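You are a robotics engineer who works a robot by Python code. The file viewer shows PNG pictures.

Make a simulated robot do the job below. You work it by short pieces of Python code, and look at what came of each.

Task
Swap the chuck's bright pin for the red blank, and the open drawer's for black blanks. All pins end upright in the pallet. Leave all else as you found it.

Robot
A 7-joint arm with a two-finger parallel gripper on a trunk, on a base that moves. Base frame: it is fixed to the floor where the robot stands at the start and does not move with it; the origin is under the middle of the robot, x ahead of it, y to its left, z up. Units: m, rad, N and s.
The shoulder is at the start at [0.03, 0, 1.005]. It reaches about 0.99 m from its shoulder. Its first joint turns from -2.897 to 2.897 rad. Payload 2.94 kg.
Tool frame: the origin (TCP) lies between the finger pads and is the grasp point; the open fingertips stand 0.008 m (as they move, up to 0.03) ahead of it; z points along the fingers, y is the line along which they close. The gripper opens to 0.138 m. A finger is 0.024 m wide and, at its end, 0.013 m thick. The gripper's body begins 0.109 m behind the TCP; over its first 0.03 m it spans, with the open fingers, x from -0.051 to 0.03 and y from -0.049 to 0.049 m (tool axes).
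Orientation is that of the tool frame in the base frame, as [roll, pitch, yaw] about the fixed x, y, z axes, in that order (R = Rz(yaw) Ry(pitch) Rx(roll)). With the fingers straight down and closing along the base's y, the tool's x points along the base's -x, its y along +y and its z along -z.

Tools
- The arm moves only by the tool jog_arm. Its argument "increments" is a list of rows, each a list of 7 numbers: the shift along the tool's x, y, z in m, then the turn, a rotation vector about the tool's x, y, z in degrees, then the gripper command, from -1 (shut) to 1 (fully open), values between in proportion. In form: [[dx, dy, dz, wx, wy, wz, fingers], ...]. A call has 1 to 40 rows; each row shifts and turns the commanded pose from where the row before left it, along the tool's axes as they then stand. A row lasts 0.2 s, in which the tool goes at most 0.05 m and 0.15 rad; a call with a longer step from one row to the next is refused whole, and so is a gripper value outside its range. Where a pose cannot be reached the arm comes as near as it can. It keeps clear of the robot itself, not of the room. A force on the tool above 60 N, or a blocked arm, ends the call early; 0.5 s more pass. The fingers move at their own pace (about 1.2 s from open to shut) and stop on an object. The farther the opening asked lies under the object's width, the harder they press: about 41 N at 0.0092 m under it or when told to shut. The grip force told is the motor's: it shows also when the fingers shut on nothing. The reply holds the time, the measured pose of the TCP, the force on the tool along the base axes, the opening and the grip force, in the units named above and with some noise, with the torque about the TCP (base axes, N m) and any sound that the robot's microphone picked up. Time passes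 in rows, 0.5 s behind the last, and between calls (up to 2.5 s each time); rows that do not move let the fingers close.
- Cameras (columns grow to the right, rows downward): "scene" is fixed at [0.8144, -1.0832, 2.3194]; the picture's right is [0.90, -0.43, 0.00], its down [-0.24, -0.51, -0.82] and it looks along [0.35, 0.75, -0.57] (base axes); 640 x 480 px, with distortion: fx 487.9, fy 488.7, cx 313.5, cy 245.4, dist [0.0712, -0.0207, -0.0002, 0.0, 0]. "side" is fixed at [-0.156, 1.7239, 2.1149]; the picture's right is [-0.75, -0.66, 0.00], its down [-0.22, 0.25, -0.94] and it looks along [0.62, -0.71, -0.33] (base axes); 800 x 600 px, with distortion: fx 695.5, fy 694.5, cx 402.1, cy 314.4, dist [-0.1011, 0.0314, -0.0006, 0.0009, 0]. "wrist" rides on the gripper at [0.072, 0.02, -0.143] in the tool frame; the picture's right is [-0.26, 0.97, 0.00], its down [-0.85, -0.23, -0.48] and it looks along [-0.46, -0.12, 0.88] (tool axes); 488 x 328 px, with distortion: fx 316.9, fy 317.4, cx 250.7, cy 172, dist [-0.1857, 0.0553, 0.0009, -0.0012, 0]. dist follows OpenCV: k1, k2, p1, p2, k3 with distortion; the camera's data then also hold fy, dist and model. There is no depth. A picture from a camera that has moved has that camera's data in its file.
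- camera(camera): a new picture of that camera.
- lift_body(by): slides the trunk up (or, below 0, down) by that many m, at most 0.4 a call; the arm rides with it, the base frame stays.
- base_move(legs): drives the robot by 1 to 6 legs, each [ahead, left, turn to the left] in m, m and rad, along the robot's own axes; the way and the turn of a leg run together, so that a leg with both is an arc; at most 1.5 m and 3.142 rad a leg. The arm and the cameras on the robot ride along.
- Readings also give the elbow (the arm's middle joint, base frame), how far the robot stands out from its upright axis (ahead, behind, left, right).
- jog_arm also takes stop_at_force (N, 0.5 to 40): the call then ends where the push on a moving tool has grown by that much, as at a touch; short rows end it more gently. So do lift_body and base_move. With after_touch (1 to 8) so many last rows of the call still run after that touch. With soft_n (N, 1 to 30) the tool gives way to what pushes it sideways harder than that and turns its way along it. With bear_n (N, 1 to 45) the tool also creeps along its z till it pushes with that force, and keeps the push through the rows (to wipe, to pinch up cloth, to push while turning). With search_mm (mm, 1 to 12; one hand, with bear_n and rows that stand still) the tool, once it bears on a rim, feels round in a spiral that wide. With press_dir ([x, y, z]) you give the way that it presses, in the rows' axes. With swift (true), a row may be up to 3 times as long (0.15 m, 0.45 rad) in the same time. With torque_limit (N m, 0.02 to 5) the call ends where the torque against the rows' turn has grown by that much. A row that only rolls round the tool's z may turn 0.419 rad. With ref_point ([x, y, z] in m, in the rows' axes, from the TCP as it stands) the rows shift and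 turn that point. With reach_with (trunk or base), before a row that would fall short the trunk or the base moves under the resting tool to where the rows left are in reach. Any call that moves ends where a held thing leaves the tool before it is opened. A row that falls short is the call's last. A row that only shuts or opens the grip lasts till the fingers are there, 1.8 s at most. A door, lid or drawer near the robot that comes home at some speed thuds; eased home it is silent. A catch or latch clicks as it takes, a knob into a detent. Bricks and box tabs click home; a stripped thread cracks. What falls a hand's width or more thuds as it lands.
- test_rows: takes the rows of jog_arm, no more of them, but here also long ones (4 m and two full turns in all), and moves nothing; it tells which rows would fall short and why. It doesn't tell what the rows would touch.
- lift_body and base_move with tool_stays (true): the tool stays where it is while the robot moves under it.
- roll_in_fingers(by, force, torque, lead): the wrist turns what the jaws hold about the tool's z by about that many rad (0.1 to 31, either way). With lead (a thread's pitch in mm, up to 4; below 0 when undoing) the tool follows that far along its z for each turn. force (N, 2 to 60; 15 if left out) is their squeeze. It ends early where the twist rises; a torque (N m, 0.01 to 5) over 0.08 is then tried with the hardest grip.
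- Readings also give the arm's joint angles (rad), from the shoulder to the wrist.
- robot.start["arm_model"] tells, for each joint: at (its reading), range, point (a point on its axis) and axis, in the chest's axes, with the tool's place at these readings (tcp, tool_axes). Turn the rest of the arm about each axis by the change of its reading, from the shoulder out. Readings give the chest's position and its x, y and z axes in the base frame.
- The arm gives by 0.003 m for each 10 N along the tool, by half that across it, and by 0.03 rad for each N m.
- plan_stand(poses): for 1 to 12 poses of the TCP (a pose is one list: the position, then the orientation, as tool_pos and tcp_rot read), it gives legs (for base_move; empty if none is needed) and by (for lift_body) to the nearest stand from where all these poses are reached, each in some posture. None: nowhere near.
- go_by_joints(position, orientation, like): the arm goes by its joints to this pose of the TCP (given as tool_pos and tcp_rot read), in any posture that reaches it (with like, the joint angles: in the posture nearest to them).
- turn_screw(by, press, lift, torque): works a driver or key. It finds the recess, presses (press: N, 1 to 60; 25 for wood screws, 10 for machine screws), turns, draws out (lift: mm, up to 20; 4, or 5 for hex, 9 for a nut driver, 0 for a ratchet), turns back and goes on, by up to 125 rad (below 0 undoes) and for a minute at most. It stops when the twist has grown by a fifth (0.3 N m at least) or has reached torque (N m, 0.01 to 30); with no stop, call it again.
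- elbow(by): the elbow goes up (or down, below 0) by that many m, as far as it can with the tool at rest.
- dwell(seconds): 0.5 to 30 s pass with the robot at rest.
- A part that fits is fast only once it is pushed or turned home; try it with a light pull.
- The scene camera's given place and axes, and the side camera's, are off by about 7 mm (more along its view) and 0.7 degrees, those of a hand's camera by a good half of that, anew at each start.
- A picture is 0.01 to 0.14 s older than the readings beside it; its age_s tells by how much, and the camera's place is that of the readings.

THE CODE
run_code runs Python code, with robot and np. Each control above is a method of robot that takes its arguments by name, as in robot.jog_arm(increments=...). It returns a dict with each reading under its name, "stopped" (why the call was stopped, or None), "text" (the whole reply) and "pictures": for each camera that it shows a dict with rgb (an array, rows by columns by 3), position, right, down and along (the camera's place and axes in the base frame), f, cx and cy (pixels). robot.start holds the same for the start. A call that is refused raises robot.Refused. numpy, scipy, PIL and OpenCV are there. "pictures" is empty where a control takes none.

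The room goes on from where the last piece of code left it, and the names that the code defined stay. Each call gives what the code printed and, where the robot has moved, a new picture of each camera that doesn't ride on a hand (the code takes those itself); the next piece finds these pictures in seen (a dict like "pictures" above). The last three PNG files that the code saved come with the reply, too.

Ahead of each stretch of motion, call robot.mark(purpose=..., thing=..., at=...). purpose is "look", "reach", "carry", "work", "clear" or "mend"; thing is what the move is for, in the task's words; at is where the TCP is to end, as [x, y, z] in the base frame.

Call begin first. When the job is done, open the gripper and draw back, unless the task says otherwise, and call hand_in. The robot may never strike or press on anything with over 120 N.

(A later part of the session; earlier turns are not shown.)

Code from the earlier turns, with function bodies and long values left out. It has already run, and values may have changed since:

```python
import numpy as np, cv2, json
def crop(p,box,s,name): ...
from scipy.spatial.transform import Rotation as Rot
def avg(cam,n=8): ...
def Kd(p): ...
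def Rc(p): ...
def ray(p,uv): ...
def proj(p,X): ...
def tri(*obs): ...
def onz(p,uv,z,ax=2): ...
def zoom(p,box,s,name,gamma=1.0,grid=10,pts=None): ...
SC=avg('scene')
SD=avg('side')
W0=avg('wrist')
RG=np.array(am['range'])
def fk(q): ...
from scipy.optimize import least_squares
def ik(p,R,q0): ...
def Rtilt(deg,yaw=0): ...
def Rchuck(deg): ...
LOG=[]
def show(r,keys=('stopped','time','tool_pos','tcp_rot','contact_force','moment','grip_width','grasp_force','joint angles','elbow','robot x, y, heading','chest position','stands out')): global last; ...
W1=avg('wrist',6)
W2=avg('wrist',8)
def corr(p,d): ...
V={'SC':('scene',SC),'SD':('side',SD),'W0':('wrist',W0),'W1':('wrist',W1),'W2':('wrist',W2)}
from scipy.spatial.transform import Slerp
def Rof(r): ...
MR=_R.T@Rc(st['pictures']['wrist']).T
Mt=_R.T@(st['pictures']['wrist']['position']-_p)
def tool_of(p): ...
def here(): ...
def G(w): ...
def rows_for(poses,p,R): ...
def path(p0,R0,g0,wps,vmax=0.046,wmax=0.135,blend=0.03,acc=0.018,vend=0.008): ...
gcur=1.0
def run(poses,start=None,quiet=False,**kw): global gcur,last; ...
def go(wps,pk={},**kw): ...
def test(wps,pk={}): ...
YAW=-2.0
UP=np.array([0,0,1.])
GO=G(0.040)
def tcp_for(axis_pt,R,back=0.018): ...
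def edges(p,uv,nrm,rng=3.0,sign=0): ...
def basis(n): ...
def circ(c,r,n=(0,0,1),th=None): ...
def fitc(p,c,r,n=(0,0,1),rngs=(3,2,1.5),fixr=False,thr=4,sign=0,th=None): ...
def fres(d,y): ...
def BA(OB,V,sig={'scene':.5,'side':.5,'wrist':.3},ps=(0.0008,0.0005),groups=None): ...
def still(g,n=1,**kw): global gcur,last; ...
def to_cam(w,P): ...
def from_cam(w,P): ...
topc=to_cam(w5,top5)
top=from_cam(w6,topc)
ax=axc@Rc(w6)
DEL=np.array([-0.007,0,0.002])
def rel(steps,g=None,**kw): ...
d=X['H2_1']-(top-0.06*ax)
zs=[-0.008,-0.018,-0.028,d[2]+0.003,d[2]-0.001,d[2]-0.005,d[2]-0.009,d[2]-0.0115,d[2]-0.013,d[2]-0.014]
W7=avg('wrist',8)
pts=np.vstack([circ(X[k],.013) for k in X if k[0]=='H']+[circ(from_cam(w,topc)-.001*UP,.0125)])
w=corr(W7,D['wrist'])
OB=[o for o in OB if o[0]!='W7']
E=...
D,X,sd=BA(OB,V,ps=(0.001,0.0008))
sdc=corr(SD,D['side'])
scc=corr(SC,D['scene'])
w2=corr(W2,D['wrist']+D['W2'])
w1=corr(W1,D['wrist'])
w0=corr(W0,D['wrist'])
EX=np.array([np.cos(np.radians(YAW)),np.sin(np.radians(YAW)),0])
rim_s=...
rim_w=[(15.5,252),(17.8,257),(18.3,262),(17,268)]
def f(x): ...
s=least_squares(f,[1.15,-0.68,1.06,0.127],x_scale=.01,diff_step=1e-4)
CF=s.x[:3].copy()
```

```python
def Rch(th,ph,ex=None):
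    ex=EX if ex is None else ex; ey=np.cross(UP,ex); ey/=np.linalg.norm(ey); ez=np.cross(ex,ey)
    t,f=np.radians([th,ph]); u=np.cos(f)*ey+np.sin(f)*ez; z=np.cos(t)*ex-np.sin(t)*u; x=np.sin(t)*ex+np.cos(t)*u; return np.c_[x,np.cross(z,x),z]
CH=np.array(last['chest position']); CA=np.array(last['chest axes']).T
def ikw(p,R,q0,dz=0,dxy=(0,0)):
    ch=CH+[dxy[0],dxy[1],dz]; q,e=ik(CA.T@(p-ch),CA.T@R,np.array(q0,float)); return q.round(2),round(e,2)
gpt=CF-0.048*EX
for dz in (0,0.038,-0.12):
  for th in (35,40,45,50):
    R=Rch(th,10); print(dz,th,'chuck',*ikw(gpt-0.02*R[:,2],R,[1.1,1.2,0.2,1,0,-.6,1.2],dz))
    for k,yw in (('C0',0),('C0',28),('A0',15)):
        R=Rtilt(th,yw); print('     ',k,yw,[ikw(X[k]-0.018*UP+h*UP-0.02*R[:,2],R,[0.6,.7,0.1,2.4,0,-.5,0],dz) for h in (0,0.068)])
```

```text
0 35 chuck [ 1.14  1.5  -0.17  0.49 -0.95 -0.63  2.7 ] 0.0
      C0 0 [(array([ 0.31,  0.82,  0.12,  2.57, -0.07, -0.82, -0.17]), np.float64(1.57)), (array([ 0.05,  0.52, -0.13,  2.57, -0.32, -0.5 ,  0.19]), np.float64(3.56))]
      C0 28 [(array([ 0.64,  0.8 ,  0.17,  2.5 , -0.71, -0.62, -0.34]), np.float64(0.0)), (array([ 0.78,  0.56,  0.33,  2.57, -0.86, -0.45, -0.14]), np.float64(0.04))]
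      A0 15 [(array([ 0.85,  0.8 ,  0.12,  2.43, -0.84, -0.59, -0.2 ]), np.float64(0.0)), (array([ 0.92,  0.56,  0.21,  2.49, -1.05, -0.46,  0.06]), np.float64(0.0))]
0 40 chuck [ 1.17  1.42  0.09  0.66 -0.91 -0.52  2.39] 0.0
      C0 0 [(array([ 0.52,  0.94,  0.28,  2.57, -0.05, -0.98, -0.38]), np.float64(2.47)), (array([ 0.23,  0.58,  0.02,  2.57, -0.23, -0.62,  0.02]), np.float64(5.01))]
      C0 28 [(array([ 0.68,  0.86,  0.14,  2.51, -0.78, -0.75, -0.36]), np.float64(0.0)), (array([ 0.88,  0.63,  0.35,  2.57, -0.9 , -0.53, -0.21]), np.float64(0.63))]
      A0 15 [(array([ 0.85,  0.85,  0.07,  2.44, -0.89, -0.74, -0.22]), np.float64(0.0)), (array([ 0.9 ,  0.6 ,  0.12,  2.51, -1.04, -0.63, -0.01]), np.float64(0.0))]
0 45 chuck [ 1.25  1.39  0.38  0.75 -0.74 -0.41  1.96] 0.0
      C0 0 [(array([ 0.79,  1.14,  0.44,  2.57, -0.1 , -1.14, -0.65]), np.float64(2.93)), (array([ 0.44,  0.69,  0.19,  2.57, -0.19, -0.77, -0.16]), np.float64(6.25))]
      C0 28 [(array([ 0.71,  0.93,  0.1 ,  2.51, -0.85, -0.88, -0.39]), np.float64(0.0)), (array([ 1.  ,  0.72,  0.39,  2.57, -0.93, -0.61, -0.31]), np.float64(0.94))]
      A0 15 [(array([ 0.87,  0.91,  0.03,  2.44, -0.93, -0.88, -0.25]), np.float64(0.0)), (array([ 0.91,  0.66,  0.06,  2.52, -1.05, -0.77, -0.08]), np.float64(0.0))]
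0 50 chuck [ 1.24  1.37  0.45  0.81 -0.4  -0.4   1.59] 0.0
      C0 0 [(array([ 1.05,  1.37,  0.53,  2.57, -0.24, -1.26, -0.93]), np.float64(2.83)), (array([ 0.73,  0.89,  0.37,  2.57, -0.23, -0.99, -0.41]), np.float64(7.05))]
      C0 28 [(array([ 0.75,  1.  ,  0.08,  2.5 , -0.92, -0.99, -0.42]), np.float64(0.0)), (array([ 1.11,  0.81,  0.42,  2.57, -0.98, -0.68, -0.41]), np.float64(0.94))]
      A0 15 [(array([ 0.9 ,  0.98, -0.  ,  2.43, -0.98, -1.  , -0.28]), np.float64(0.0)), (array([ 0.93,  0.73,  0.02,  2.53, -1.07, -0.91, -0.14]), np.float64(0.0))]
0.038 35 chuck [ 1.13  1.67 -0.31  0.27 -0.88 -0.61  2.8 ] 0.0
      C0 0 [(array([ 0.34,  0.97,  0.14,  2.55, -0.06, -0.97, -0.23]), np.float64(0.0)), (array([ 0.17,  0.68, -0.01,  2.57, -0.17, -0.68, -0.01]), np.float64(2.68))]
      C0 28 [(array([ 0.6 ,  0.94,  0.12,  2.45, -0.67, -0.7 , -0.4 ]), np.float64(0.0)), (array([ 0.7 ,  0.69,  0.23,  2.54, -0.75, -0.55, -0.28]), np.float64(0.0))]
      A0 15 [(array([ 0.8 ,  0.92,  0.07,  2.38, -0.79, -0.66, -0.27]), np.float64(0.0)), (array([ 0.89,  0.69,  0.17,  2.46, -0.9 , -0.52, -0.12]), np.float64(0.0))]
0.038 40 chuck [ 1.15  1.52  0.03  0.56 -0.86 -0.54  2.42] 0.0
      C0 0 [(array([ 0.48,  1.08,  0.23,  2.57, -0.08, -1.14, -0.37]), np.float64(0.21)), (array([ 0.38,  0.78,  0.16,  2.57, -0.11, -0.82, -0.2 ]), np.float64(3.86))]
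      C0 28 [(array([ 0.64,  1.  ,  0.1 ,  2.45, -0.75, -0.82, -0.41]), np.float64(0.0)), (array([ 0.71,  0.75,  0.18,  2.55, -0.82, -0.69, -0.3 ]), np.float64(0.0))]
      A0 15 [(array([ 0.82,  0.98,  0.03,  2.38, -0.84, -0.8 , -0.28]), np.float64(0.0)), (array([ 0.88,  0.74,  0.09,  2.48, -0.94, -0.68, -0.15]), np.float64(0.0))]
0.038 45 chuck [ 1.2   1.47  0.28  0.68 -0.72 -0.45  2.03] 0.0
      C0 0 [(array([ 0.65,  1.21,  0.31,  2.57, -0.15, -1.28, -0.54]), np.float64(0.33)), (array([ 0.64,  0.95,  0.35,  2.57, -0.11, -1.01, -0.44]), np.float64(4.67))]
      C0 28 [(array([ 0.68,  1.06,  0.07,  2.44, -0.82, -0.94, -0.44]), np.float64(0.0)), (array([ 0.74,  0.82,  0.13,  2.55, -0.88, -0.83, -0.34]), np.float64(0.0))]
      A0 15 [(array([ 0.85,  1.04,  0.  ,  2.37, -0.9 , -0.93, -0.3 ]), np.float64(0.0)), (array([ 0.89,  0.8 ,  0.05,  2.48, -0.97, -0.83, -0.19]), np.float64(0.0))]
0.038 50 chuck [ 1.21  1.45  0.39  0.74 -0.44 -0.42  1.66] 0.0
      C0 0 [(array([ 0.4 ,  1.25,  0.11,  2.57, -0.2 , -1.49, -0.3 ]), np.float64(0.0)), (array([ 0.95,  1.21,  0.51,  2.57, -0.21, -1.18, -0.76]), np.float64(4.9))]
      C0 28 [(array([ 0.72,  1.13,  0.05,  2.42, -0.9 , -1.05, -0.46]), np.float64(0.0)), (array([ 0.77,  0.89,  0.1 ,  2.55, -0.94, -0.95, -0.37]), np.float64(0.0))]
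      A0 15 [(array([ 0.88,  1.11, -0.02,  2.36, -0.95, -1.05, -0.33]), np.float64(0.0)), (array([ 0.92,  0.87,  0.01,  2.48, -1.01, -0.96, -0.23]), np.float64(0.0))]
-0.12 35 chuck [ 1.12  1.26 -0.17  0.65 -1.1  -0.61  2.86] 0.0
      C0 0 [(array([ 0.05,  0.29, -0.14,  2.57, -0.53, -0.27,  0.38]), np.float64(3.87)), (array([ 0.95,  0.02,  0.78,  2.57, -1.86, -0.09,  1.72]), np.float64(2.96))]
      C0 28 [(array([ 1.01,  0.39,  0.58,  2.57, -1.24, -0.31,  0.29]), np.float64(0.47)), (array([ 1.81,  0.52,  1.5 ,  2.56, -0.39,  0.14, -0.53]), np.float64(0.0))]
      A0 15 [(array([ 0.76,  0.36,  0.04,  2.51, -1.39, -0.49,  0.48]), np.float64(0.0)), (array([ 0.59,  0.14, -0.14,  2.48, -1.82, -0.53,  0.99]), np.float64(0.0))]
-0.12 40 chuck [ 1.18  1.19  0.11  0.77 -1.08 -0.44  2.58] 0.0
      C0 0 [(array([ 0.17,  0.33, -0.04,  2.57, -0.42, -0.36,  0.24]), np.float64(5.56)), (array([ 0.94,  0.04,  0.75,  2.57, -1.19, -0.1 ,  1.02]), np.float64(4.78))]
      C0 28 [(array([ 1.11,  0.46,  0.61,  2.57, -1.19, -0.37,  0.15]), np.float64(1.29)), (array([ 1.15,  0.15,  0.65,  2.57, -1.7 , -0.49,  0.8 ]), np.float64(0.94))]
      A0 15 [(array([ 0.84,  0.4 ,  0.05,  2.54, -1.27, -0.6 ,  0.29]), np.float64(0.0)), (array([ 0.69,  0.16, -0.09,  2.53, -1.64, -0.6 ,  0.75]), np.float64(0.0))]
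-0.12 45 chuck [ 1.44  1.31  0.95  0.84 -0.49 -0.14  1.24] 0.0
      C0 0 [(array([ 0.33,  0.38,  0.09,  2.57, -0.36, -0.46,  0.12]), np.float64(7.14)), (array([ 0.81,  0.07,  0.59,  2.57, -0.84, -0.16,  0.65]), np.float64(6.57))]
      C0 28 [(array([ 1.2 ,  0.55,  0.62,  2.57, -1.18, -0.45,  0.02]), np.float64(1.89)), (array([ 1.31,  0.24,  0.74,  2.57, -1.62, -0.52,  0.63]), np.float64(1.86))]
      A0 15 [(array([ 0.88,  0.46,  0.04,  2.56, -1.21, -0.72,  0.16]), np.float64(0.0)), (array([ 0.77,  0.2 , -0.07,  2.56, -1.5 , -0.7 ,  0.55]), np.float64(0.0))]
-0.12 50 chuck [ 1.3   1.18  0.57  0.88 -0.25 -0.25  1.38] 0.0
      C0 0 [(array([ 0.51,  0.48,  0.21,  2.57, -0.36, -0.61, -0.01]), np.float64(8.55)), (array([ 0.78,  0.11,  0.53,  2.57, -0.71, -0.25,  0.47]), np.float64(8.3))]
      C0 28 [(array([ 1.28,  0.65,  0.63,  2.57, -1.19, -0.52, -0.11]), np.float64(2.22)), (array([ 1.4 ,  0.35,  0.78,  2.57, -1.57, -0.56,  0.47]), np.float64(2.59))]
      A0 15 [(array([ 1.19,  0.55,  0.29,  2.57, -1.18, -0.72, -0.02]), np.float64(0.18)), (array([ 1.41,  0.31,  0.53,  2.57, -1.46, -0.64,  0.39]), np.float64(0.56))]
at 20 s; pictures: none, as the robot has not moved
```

```python
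robot.mark(purpose='clear',thing='black blank in the spare drawer hole',at=(here()[0]+0.03*UP).tolist())
still(GO)
r=robot.lift_body(by=0.032); print(r['text']); last=r
CH=np.array(last['chest position']); CA=np.array(last['chest axes']).T
p0,R0=here()
RC=Rch(45,10); gC=gpt-0.02*RC[:,2]; pre=gC-0.075*RC[:,2]-0.02*EX
sl=Slerp([0,1],Rot.from_matrix([R0,RC]))
wps=[(p0+[-0.005,0,0.04],R0,GO,0.02),(np.array([1.10,-0.25,1.17]),sl(0.45).as_matrix(),GO,0.1),(pre-0.06*RC[:,2],RC,GO,0.04),(pre,RC,GO)]
print(pre); test(wps)
q=np.array(last['joint angles'])
for P,R,g in path(p0,R0,GO,wps):
    q,e=ikw(P,R,q); pts=fk(q)[2]@CA.T+CH; print(P.round(3),q,e,'elbow',pts[3].round(2),'wrist',pts[5].round(2),'cam',(P+R@Mt).round(2))
```

```text
t 20.2 p [ 1.2531 -0.0873  1.1101] [1.2534, -0.0873, 1.109] F [0.7, 0.0, 0.1] M [-0.04, 0.01, 0.02] w 0.04 0.2 None []
time: 21.2
tool_pos: [1.2531, -0.0873, 1.1393]
tcp_rot: [3.136, 0.26, 3.103]
contact_force: [0.2, 0.7, 0.0]
moment: [0.0, 0.01, -0.01]
grip_width: 0.04
grasp_force: 0.0
joint angles: [0.325, 0.785, -0.065, 1.033, 0.145, 1.082, -0.365]
elbow: [0.8593, 0.037, 1.4557]
trunk travel left (down, up): [-0.447, 0.007]
robot x, y, heading: [0.5643, 0.1225, 0.011]
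stands out: [0.707, 0.283, 0.283, 0.283]
chest position: [0.5638, 0.1246, 1.2231]
chest axes: [[0.9999, 0.0141, -0.0002], [-0.0141, 0.9999, 0.0], [0.0002, 0.0, 1.0]]
[ 1.0177 -0.6164  1.0585]
every row is in reach
[ 1.251 -0.088  1.156] [ 0.33  0.77 -0.07  1.01  0.14  1.12 -0.36] 0.0 elbow [0.85 0.04 1.46] wrist [ 1.18 -0.09  1.42] cam [ 1.15 -0.06  1.28]
[ 1.243 -0.094  1.178] [ 0.34  0.72 -0.06  1.03  0.16  1.12 -0.36] 0.0 elbow [0.84 0.04 1.47] wrist [ 1.17 -0.09  1.44] cam [ 1.14 -0.07  1.3 ]
[ 1.226 -0.113  1.177] [ 0.41  0.64 -0.05  1.21  0.24  0.99 -0.36] 0.0 elbow [0.82 0.03 1.49] wrist [ 1.13 -0.12  1.43] cam [ 1.11 -0.08  1.29]
[ 1.208 -0.132  1.176] [ 0.48  0.57 -0.03  1.35  0.33  0.86 -0.39] 0.0 elbow [0.79 0.02 1.51] wrist [ 1.09 -0.14  1.42] cam [ 1.09 -0.1   1.28]
[ 1.19  -0.151  1.175] [ 0.57  0.51 -0.    1.47  0.44  0.76 -0.44] 0.0 elbow [0.77 0.02 1.52] wrist [ 1.05 -0.16  1.41] cam [ 1.07 -0.11  1.27]
[ 1.173 -0.171  1.174] [ 0.66  0.47  0.04  1.58  0.57  0.66 -0.52] 0.0 elbow [0.75 0.01 1.53] wrist [ 1.02 -0.18  1.4 ] cam [ 1.05 -0.12  1.26]
[ 1.155 -0.19   1.173] [ 0.77  0.44  0.09  1.68  0.73  0.59 -0.62] 0.0 elbow [0.73 0.   1.53] wrist [ 0.98 -0.19  1.38] cam [ 1.03 -0.13  1.25]
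[ 1.137 -0.209  1.172] [ 0.89  0.42  0.16  1.77  0.93  0.53 -0.76] 0.0 elbow [ 0.71 -0.01  1.54] wrist [ 0.95 -0.2   1.36] cam [ 1.01 -0.14  1.24]
[ 1.12 -0.23  1.17] [ 1.    0.41  0.22  1.83  1.15  0.5  -0.93] 0.0 elbow [ 0.7  -0.02  1.54] wrist [ 0.92 -0.21  1.35] cam [ 0.99 -0.16  1.23]
[ 1.105 -0.254  1.166] [ 1.1   0.43  0.25  1.89  1.38  0.5  -1.11] 0.0 elbow [ 0.69 -0.03  1.54] wrist [ 0.89 -0.23  1.33] cam [ 0.98 -0.17  1.22]
[ 1.09  -0.28   1.159] [ 1.16  0.46  0.26  1.92  1.6   0.53 -1.27] 0.0 elbow [ 0.68 -0.04  1.53] wrist [ 0.87 -0.24  1.31] cam [ 0.97 -0.19  1.21]
[ 1.077 -0.31   1.151] [ 1.21  0.51  0.25  1.93  1.79  0.58 -1.39] 0.0 elbow [ 0.68 -0.06  1.52] wrist [ 0.84 -0.26  1.28] cam [ 0.96 -0.21  1.2 ]
[ 1.065 -0.341  1.141] [ 1.24  0.57  0.24  1.92  1.94  0.64 -1.46] 0.0 elbow [ 0.68 -0.08  1.51] wrist [ 0.83 -0.27  1.26] cam [ 0.95 -0.23  1.19]
[ 1.053 -0.372  1.131] [ 1.27  0.63  0.23  1.9   2.06  0.7  -1.5 ] 0.0 elbow [ 0.68 -0.1   1.49] wrist [ 0.82 -0.29  1.23] cam [ 0.95 -0.26  1.17]
[ 1.041 -0.404  1.12 ] [ 1.3   0.7   0.22  1.87  2.16  0.75 -1.52] 0.0 elbow [ 0.67 -0.12  1.48] wrist [ 0.8  -0.3   1.21] cam [ 0.94 -0.28  1.16]
[ 1.029 -0.435  1.11 ] [ 1.33  0.77  0.22  1.83  2.25  0.8  -1.52] 0.0 elbow [ 0.67 -0.14  1.46] wrist [ 0.79 -0.32  1.18] cam [ 0.94 -0.31  1.15]
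[ 1.017 -0.467  1.1  ] [ 1.35  0.83  0.23  1.79  2.34  0.83 -1.5 ] 0.0 elbow [ 0.67 -0.15  1.44] wrist [ 0.79 -0.33  1.16] cam [ 0.94 -0.33  1.14]
[ 1.005 -0.498  1.09 ] [ 1.37  0.9   0.24  1.73  2.42  0.85 -1.47] 0.0 elbow [ 0.67 -0.17  1.42] wrist [ 0.79 -0.34  1.14] cam [ 0.94 -0.36  1.13]
[ 0.993 -0.53   1.08 ] [ 1.39  0.97  0.25  1.66  2.5   0.86 -1.44] 0.0 elbow [ 0.66 -0.18  1.4 ] wrist [ 0.79 -0.36  1.12] cam [ 0.93 -0.39  1.12]
[ 0.983 -0.561  1.07 ] [ 1.4   1.03  0.27  1.59  2.58  0.86 -1.41] 0.0 elbow [ 0.66 -0.19  1.38] wrist [ 0.79 -0.37  1.1 ] cam [ 0.93 -0.41  1.11]
[ 0.995 -0.592  1.063] [ 1.38  1.11  0.28  1.44  2.61  0.8  -1.38] 0.0 elbow [ 0.67 -0.2   1.35] wrist [ 0.81 -0.4   1.09] cam [ 0.95 -0.44  1.11]
[ 1.012 -0.611  1.059] [ 1.35  1.16  0.29  1.32  2.59  0.74 -1.35] 0.0 elbow [ 0.68 -0.21  1.34] wrist [ 0.83 -0.41  1.09] cam [ 0.97 -0.46  1.11]
[ 1.018 -0.616  1.058] [ 1.35  1.18  0.29  1.28  2.59  0.72 -1.34] 0.0 elbow [ 0.68 -0.21  1.33] wrist [ 0.83 -0.42  1.09] cam [ 0.97 -0.47  1.1 ]
at 21 s; pictures: scene, side
```

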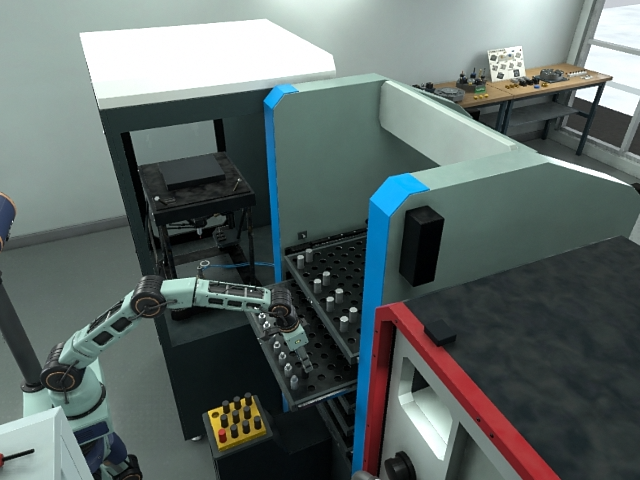

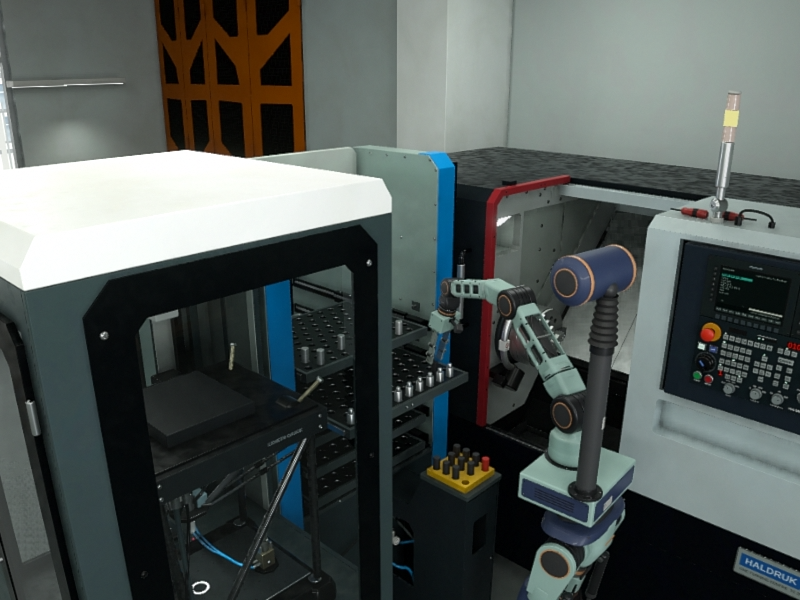

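```python
def fkw(q):
    a,b,c=fk(q); return CA@a+CH,CA@b,c@CA.T+CH
def ik3(p,R,q0,j3=0.0):
    q0=np.array(q0,float); ix=[0,1,3,4,5,6]
    def f(x):
        q=q0.copy(); q[ix]=x; q[2]=j3; a,b,_=fkw(q); return np.r_[(a-p)*100,Rot.from_matrix(b@R.T).as_rotvec()*30,(x-q0[ix])*.001]
    s=least_squares(f,np.clip(q0[ix],RG[ix,0]+1e-3,RG[ix,1]-1e-3),bounds=(RG[ix,0],RG[ix,1])); q=q0.copy(); q[ix]=s.x; q[2]=j3; return q,np.linalg.norm(s.fun[:6])
def resample(poses,vmax=0.046,wmax=0.135,acc=0.014,vend=0.006):
    P=np.array([a[0] for a in poses]); Rs=Rot.from_matrix([a[1] for a in poses]); gs=[a[2] for a in poses]
    L=np.maximum(np.maximum(np.linalg.norm(np.diff(P,axis=0),axis=1),(Rs[:-1].inv()*Rs[1:]).magnitude()*vmax/wmax),1e-7); S=np.r_[0,np.cumsum(L)]
    n=1
    while True:
        v=np.minimum(vmax,np.minimum(acc*np.arange(1,n+1),vend+acc*np.arange(n)[::-1]))
        if v.sum()>=S[-1]: break
        n+=1
    ss=np.minimum(np.cumsum(v)*S[-1]/v.sum(),S[-1]); sl=Slerp(S,Rs)
    return [(np.array([np.interp(s,S,P[:,k]) for k in range(3)]),sl(s).as_matrix(),np.interp(s,S,gs)) for s in ss]
def wristpath(p0,R0,q0,pts,R1,qseed,g0,g1,hold0=0.03,hold1=0.03,**kw):
    """position along pts; wrist joints blended between the held ends"""
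    dense=path(p0,R0,g0,[(a[0],R0,g1,a[1]) for a in pts],vmax=0.006,acc=0.006,vend=0.006)
    P=np.array([p0]+[a[0] for a in dense]); S=np.r_[0,np.cumsum(np.linalg.norm(np.diff(P,axis=0),axis=1))]
    i0=np.searchsorted(S,hold0); i1=np.searchsorted(S,S[-1]-hold1)
    qa,ea=ik3(P[i0],R0,q0,q0[2]); qb,eb=ik3(P[min(i1,len(P)-1)],R1,qseed,qseed[2]); q=qa.copy(); out=[]; Q=[]
    for i,p in enumerate(P):
        t=np.clip((S[i]-S[i0])/(S[min(i1,len(P)-1)]-S[i0]),0,1); g=g0+(g1-g0)*t
        if i<=i0: out.append((p,R0,g0)); continue
        if i>=i1: out.append((p,R1,g1)); continue
        qq=qa+(qb-qa)*t; ix=[0,1,3]
        def f(x):
            z=qq.copy(); z[ix]=x; return fkw(z)[0]-p
        qq[ix]=least_squares(f,q[ix]).x; q=qq; out.append((p,fkw(q)[1],g)); Q.append(q.copy())
    print('ends',qa.round(2),qb.round(2),round(ea,2),round(eb,2),'max j4',np.max(np.array(Q)[:,3]).round(2))
    return resample(out,**kw)
def trace(poses,q,every=2):
    for i,(P,R,g) in enumerate(poses):
        q,e=ikw(P,R,q); pts=fkw(q)[2]
        if i%every==0 or i==len(poses)-1: print(P.round(3),'z',R[:,2].round(2),q,e,'elb',pts[3].round(2),'wr',pts[5].round(2),'cam',(P+R@Mt).round(2))
p0,R0=here(); q0=np.array(last['joint angles'])
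ps=wristpath(p0,R0,q0,[(p0+[-0.005,0,0.04],0.025),(np.array([1.10,-0.27,1.16]),0.12),(np.array([1.02,-0.52,1.08]),0.06),(pre,0)],RC,[1.25,1.2,0.1,1.3,-.7,-.7,2.0],GO,GO,hold0=0.02,hold1=0.0)
trace(ps,q0); print(len(ps),robot.test_rows(increments=rows_for(ps,p0,R0))['text'])
```

```text
ends [ 0.33  0.76 -0.06  1.    0.14  1.13 -0.36] [ 1.23  1.16  0.1   1.28 -0.51 -0.77  1.93] 0.0 0.0 max j4 1.79
[ 1.252 -0.088  1.152] z [ 0.26 -0.01 -0.97] [ 0.32  0.77 -0.07  1.01  0.14  1.11 -0.36] 0.0 elb [0.86 0.04 1.46] wr [ 1.18 -0.08  1.42] cam [ 1.15 -0.06  1.27]
[ 1.231 -0.11   1.176] z [ 0.3  -0.07 -0.95] [ 0.32  0.66 -0.12  1.16  0.15  1.02 -0.25] 0.0 elb [0.83 0.05 1.49] wr [ 1.15 -0.09  1.43] cam [ 1.12 -0.07  1.29]
[ 1.194 -0.155  1.172] z [ 0.34 -0.15 -0.93] [ 0.32  0.56 -0.2   1.36  0.16  0.84 -0.08] 0.0 elb [0.8  0.05 1.51] wr [ 1.1  -0.11  1.43] cam [ 1.09 -0.08  1.28]
[ 1.158 -0.2    1.167] z [ 0.39 -0.25 -0.89] [ 0.32  0.49 -0.28  1.54  0.18  0.66  0.07] 0.0 elb [0.78 0.06 1.53] wr [ 1.05 -0.13  1.41] cam [ 1.07 -0.11  1.26]
[ 1.124 -0.249  1.159] z [ 0.42 -0.34 -0.84] [ 0.35  0.46 -0.35  1.67  0.24  0.48  0.19] 0.0 elb [0.77 0.05 1.53] wr [ 1.01 -0.16  1.38] cam [ 1.05 -0.14  1.24]
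[ 1.096 -0.302  1.147] z [ 0.46 -0.43 -0.78] [ 0.44  0.46 -0.34  1.75  0.36  0.29  0.24] 0.0 elb [0.76 0.04 1.53] wr [ 0.97 -0.19  1.36] cam [ 1.03 -0.17  1.22]
[ 1.072 -0.358  1.132] z [ 0.49 -0.51 -0.71] [ 0.7   0.49 -0.13  1.79  0.5   0.09  0.22] 0.0 elb [ 0.75 -0.    1.52] wr [ 0.94 -0.22  1.32] cam [ 1.02 -0.22  1.2 ]
[ 1.054 -0.415  1.114] z [ 0.53 -0.57 -0.63] [ 1.09  0.59  0.25  1.78  0.46 -0.12  0.31] 0.0 elb [ 0.71 -0.07  1.5 ] wr [ 0.91 -0.26  1.28] cam [ 1.02 -0.27  1.18]
[ 1.036 -0.471  1.096] z [ 0.57 -0.63 -0.53] [ 1.39  0.77  0.55  1.73  0.3  -0.29  0.47] 0.0 elb [ 0.66 -0.14  1.46] wr [ 0.88 -0.3   1.24] cam [ 1.   -0.33  1.16]
[ 1.022 -0.527  1.079] z [ 0.62 -0.68 -0.41] [ 1.6   1.    0.77  1.63  0.09 -0.41  0.61] 0.0 elb [ 0.61 -0.19  1.4 ] wr [ 0.86 -0.34  1.19] cam [ 0.99 -0.38  1.14]
[ 1.018 -0.582  1.066] z [ 0.66 -0.71 -0.25] [ 1.72  1.31  0.98  1.45 -0.2  -0.44  0.73] 0.0 elb [ 0.57 -0.23  1.3 ] wr [ 0.84 -0.39  1.13] cam [ 0.98 -0.44  1.12]
[ 1.018 -0.613  1.059] z [ 0.68 -0.72 -0.14] [ 1.76  1.53  1.15  1.3  -0.47 -0.4   0.83] 0.0 elb [ 0.56 -0.24  1.22] wr [ 0.83 -0.42  1.1 ] cam [ 0.97 -0.47  1.11]
[ 1.018 -0.616  1.058] z [ 0.68 -0.72 -0.12] [ 1.77  1.56  1.17  1.28 -0.51 -0.4   0.84] 0.0 elb [ 0.56 -0.23  1.21] wr [ 0.83 -0.42  1.09] cam [ 0.97 -0.47  1.1 ]
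24 every row is in reach
at 21 s; pictures: scene, side
```

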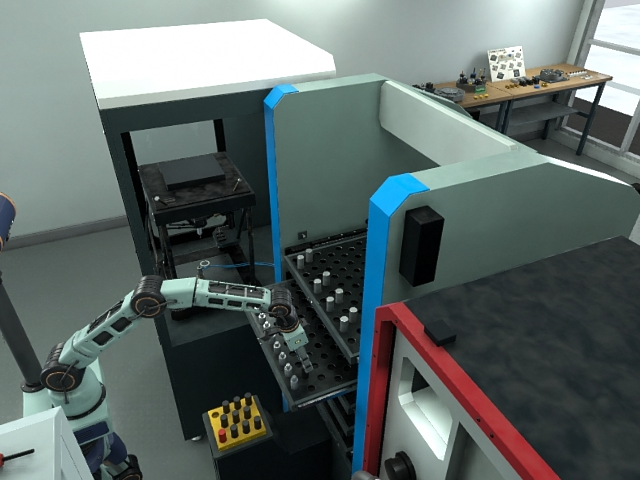

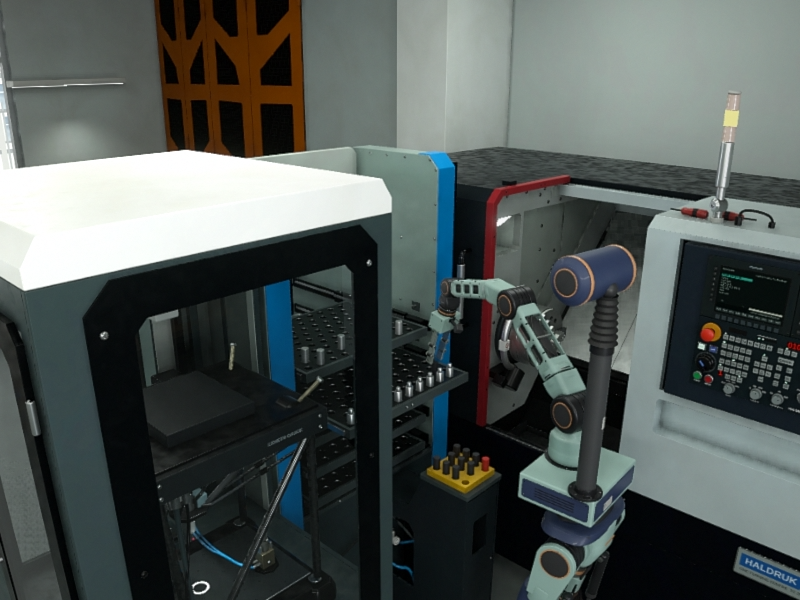

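```python
def campose(P,R):
    c=dict(W0); c['position']=P+R@Mt; c['right'],c['down'],c['along']=(R@MR).T; return corr(c,D['wrist'])
for i,(P,R,g) in enumerate(ps):
    if i>12: print(i,P.round(3),proj(campose(P,R),CF-0.06*EX).round())
k=17
ps1=resample([(p0,R0,GO)]+ps[:k+1])
robot.mark(purpose='reach',thing="chuck's bright pin",at=gC.tolist())
run(ps1,start=(p0,R0))
W8=avg('wrist',8); V['W8']=('wrist',W8); w=corr(W8,D['wrist'])
zoom(W8,(0,0,488,328),3,'a.png',0.8,grid=20,pts=proj(w,np.vstack([circ(CF,.127,EX),[CF-.068*EX]])))
```

```text
13 [ 1.063 -0.386  1.123] [[247. 226.]]
14 [ 1.054 -0.415  1.114] [[263. 211.]]
15 [ 1.045 -0.443  1.105] [[276. 195.]]
16 [ 1.036 -0.471  1.096] [[285. 177.]]
17 [ 1.028 -0.499  1.087] [[290. 159.]]
18 [ 1.022 -0.527  1.079] [[288. 141.]]
19 [ 1.019 -0.555  1.072] [[280. 126.]]
20 [ 1.018 -0.582  1.066] [[267. 114.]]
21 [ 1.018 -0.602  1.062] [[256. 106.]]
22 [ 1.018 -0.613  1.059] [[248. 101.]]
23 [ 1.018 -0.616  1.058] [[246. 100.]]
t 25.5 n 20 p [ 1.031  -0.4994  1.0911] err mm [ 3.2 -0.6  4. ] deg [-0.33  0.42  0.19] F [0.1, -0.1, -0.1] M [0.02, 0.01, -0.05] w 0.04 0.0 ["joints allow a turn about the tool's z of: [4.363, -6.283]"]
   q [1.534, 0.894, 0.712, 1.679, 0.284, -0.361, 0.422] elbow [0.6323, -0.1708, 1.431] chest [0.5637, 0.1247, 1.2231]
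at 25 s; pictures: scene, side, a.png
```

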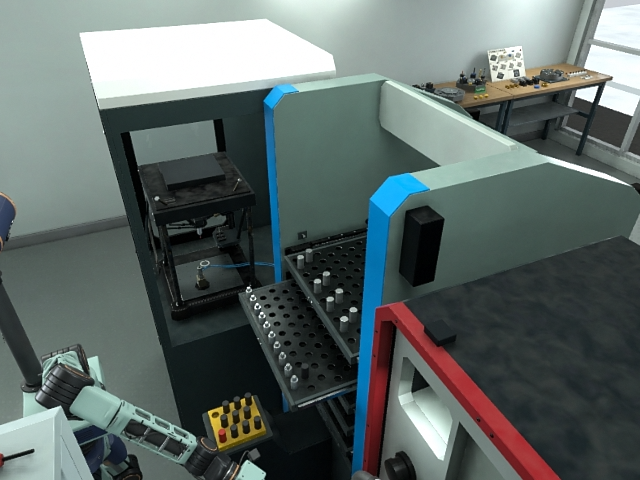

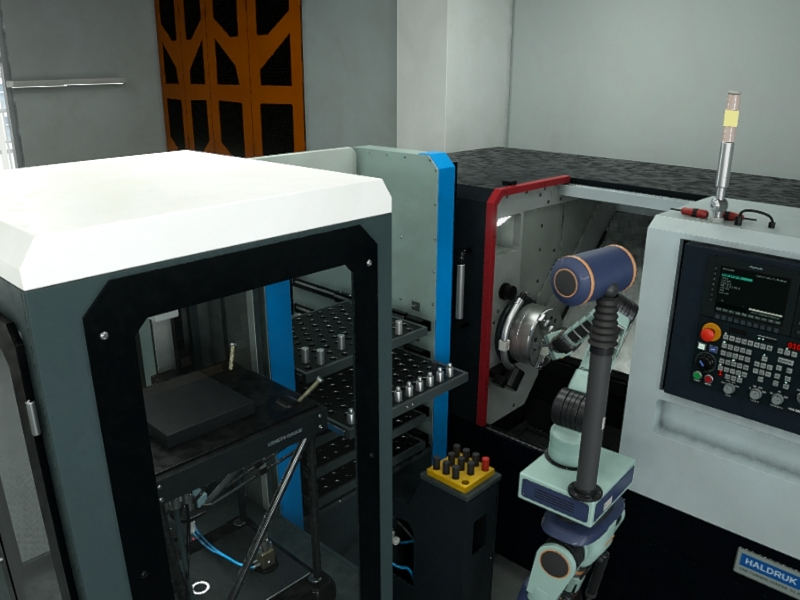

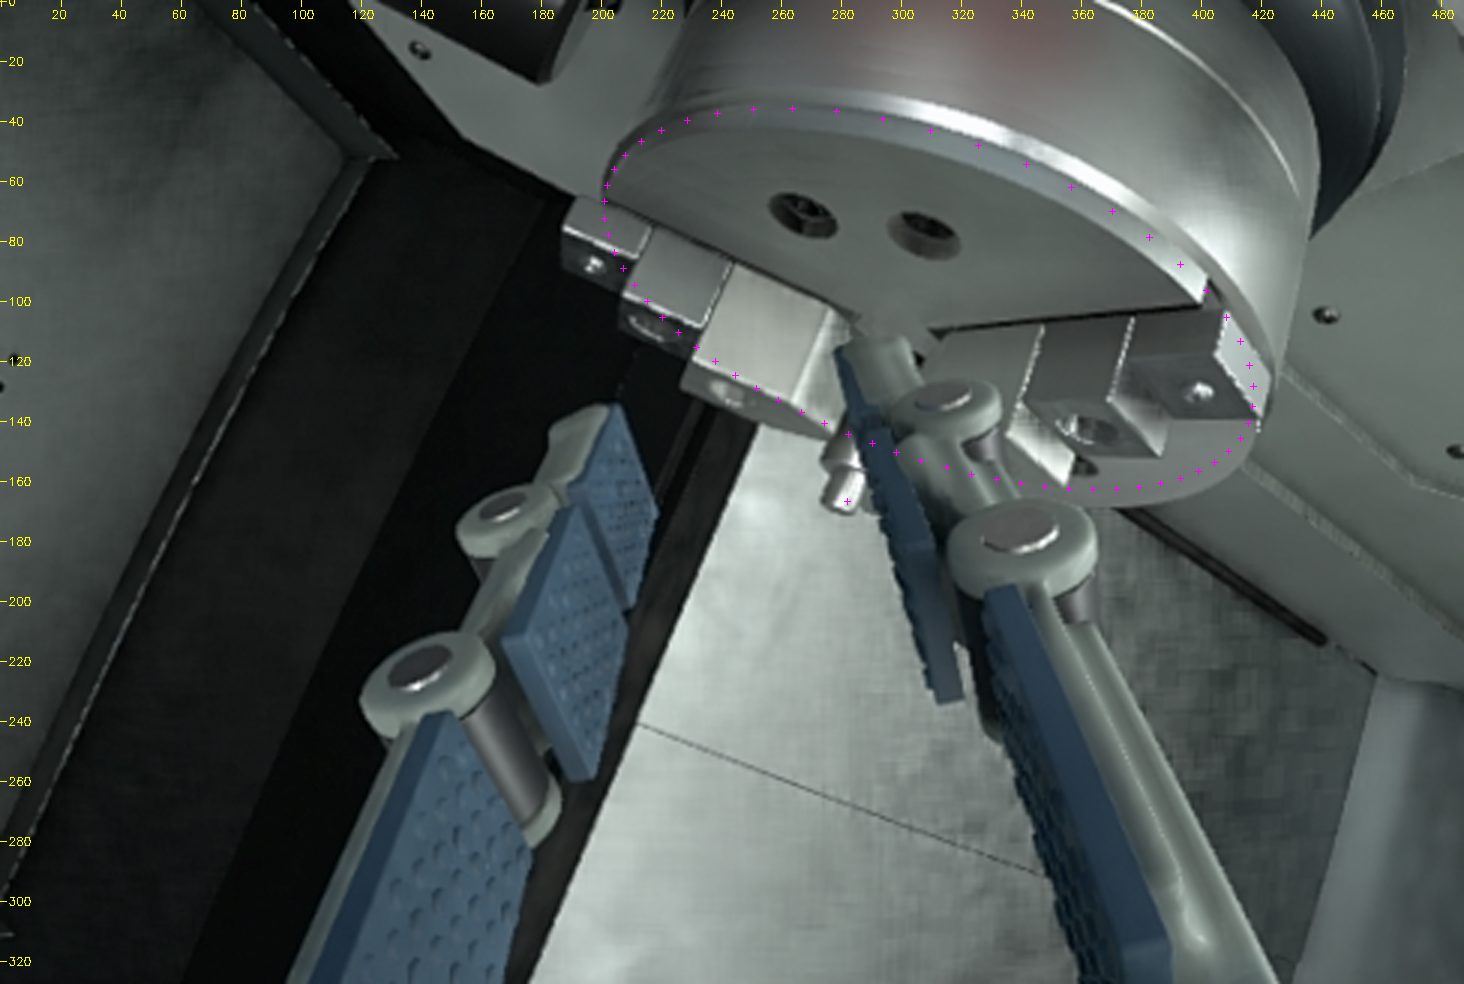

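```python
p1,R1=here()
ps2=resample([(p1,R1,GO)]+[(P+(p1-ps[k][0])*max(0,1-(i+1)/4),R,g) for i,(P,R,g) in enumerate(ps[k+1:])])
robot.mark(purpose='reach',thing="chuck's bright pin",at=gC.tolist())
run(ps2,start=(p1,R1))
W9=avg('wrist',10); V['W9']=('wrist',W9); w=corr(W9,D['wrist'])
zoom(W9,(0,0,488,328),3,'a.png',0.8,grid=20,pts=proj(w,np.vstack([circ(CF,.127,EX),[CF-.068*EX]])))
zoom(W9,(180,10,330,150),8,'b.png',0.9)
zoom(W8,(220,60,370,200),8,'c.png',0.9)
```

```text
t 27.6 n 8 p [ 1.0133 -0.6175  1.056 ] err mm [-4.4 -1.1 -2.5] deg [ 0.32 -0.37 -0.13] F [0.3, 0.0, -1.0] M [0.01, 0.02, 0.02] w 0.04 0.1 ["joints allow a turn about the tool's z of: [3.665, -6.283]"]
   q [1.798, 1.625, 1.267, 1.286, -0.459, -0.36, 0.695] elbow [0.5509, -0.2313, 1.1951] chest [0.5636, 0.1247, 1.2231]
at 28 s; pictures: scene, side, a.png, b.png, c.png
```

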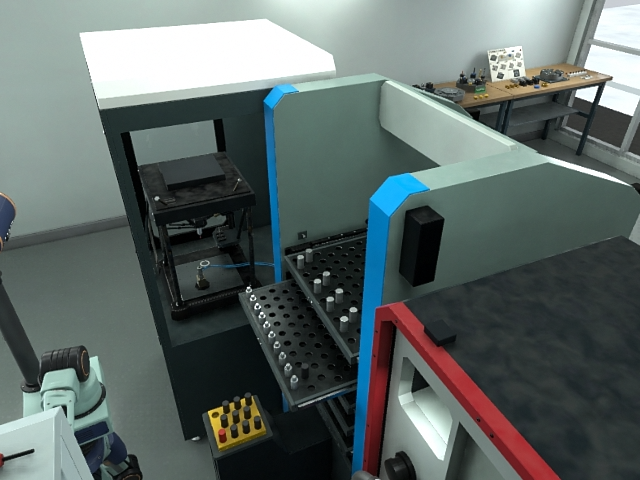

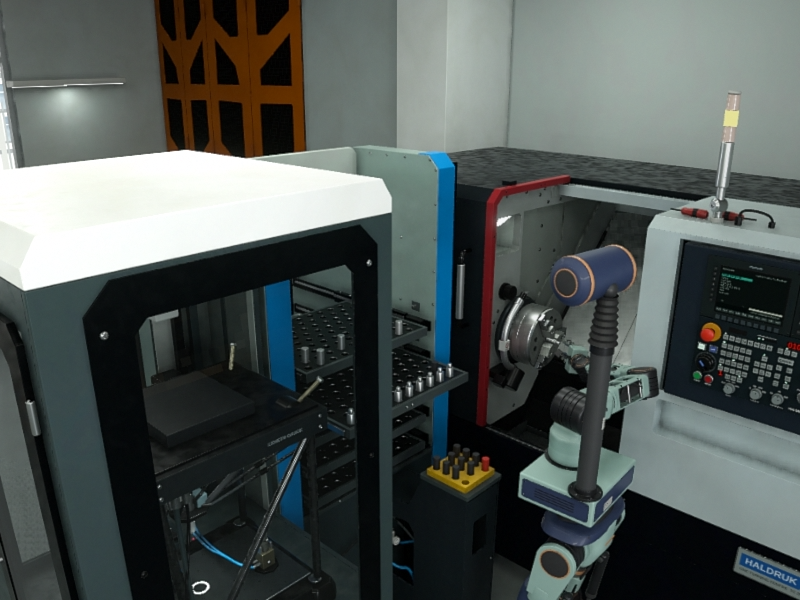

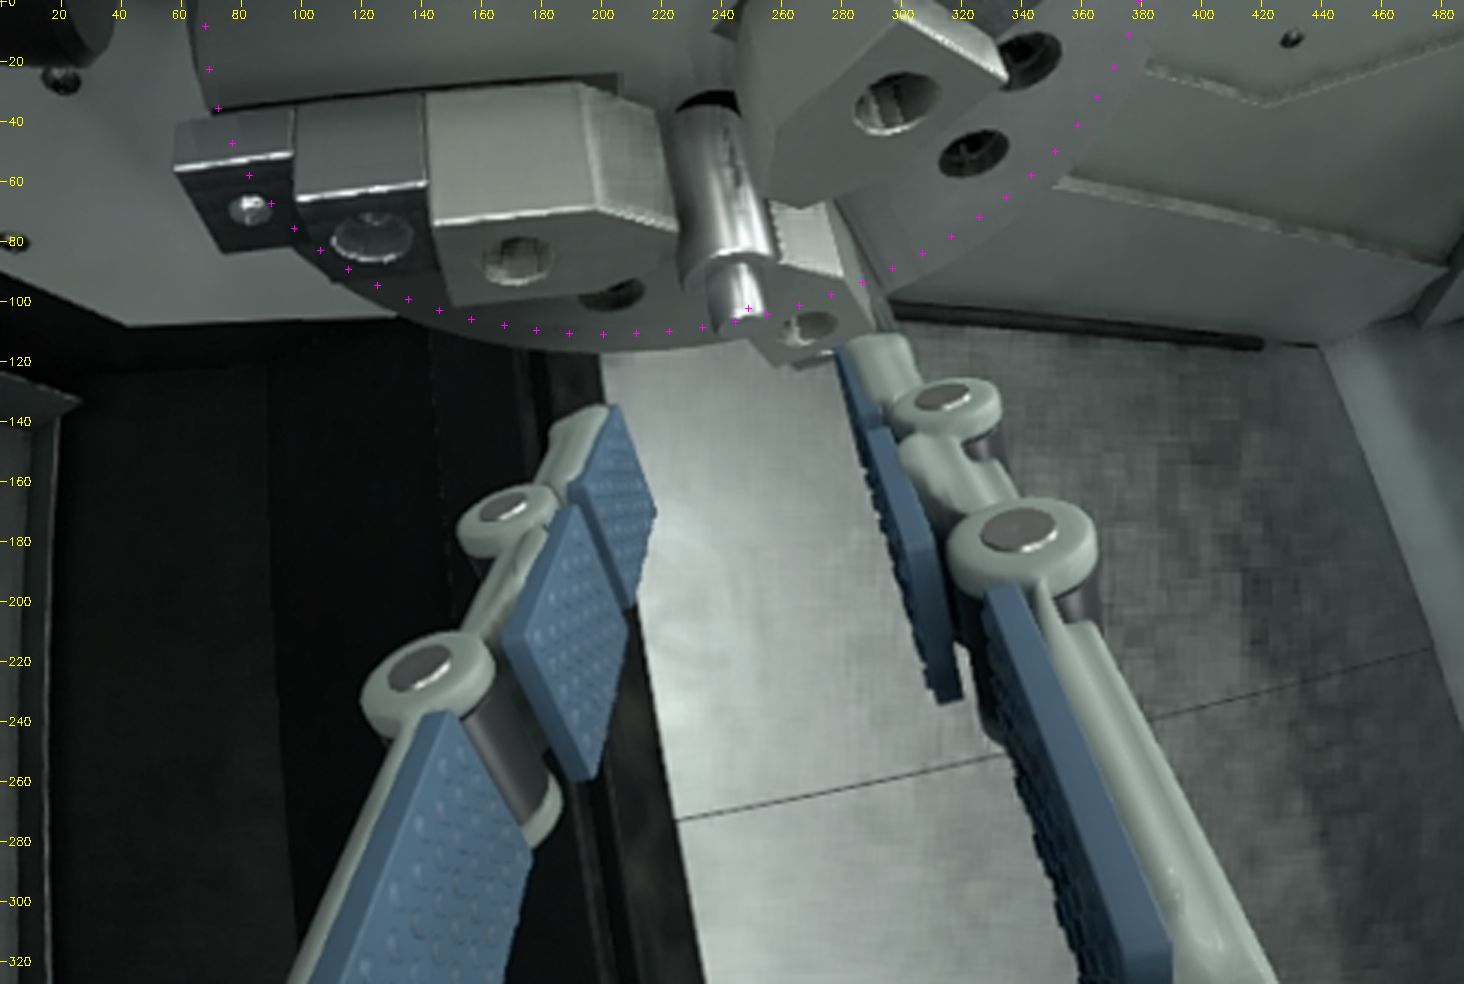

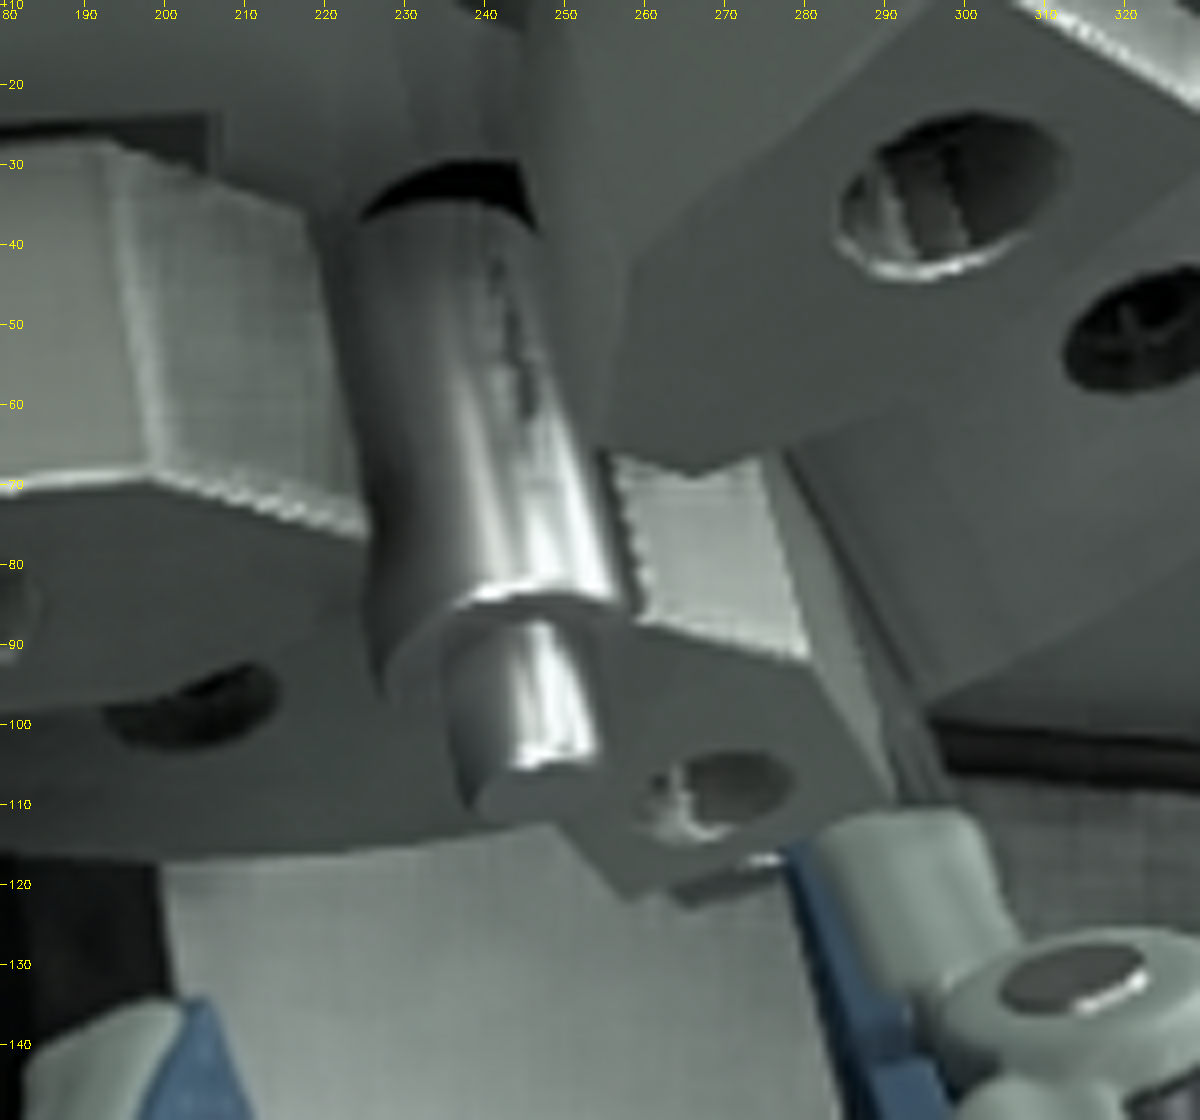

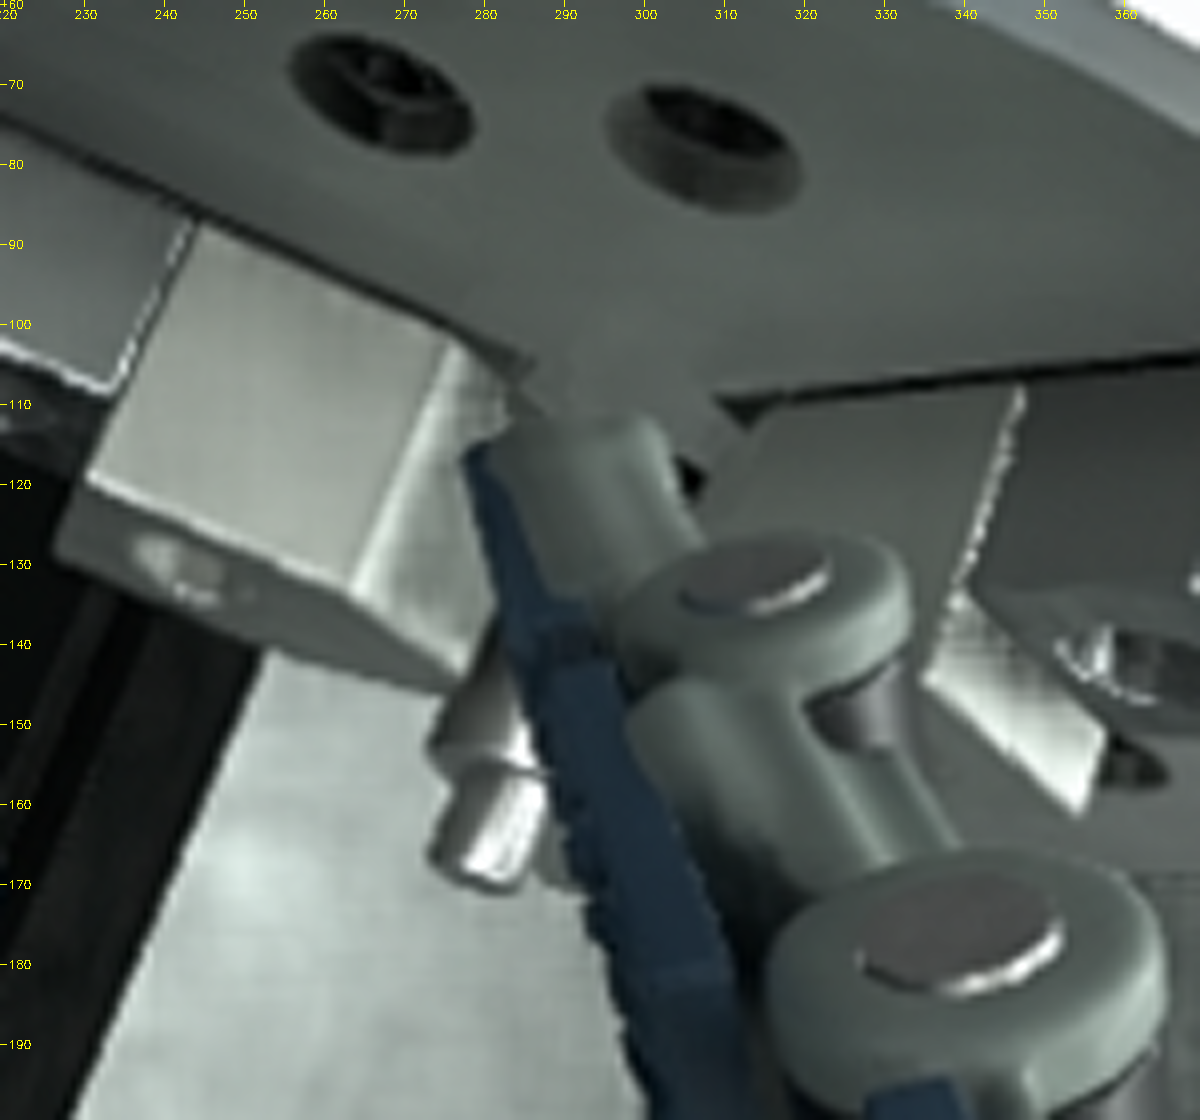

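```python
cp={'j0':((230.3,118.5),(143.7,73.5)),'j1':((264,133),(198,69)),'j2':((276,102),(193,27.5)),'j3':((243.5,87),(141.5,30.5)),'j4':((226,128.5),(150,101.5)),'j5':((206.7,96.5),(98.3,66)),'j6':((233,108),(141.5,60)),'j7':((186.7,76),(57.7,55.5)),'j8':((242.5,130.5),(172.3,86.3)),'j9':((354,161),(335,26)),'jw0':((139.5,16),(20,26.5)),'jw1':((441.3,104.5),(430,12.7)),'jt':((279.3,167.7),(246,108.7)),'ja':((277,143.5),(225.5,75.3))}
w8=corr(W8,D['wrist']); w9=corr(W9,D['wrist'])
print(w8['position'],w9['position'])
for k,(a,b) in cp.items():
    P,e=tri((w8,a),(w9,b)); print(k,P,round(e[0]*2e3,1),'axial',round((P-CF)@EX*1e3,1))
zoom(W9,(40,0,350,130),5,'a.png',0.7)
zoom(W8,(175,20,440,180),5,'b.png',0.7)
zoom(W9,(215,22,275,122),11,'c.png',0.6,grid=5)
```

```text
[ 1.0021 -0.3632  1.153 ] [ 0.9698 -0.4787  1.1014]
j0 [ 1.1026 -0.6305  0.9946] 0.5 axial -49.8
j1 [ 1.1039 -0.6523  1.0255] 1.1 axial -47.8
j2 [ 1.1404 -0.6508  1.0269] 0.7 axial -11.3
j3 [ 1.1402 -0.6303  0.9951] 1.0 axial -12.2
j4 [ 1.101  -0.6606  0.9768] 0.5 axial -50.3
j5 [ 1.1151 -0.6167  0.9666] 0.0 axial -37.8
j6 [ 1.1145 -0.6304  0.9932] 0.5 axial -37.9
j7 [ 1.1256 -0.5996  0.9453] 0.1 axial -27.9
j8 [ 1.1017 -0.6555  1.0004] 0.7 axial -49.8
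j9 [ 1.1019 -0.661   1.1218] 1.1 axial -49.5
jw0 [ 1.1843 -0.589   0.8761] 40.4 axial 30.4
jw1 [ 1.1449 -0.6756  1.1918] 81.0 axial -5.9
jt [ 1.0829 -0.6938  1.0411] 0.2 axial -67.3
ja [ 1.1014 -0.6683  1.0382] 0.8 axial -49.7
at 28 s; pictures: a.png, b.png, c.png
```

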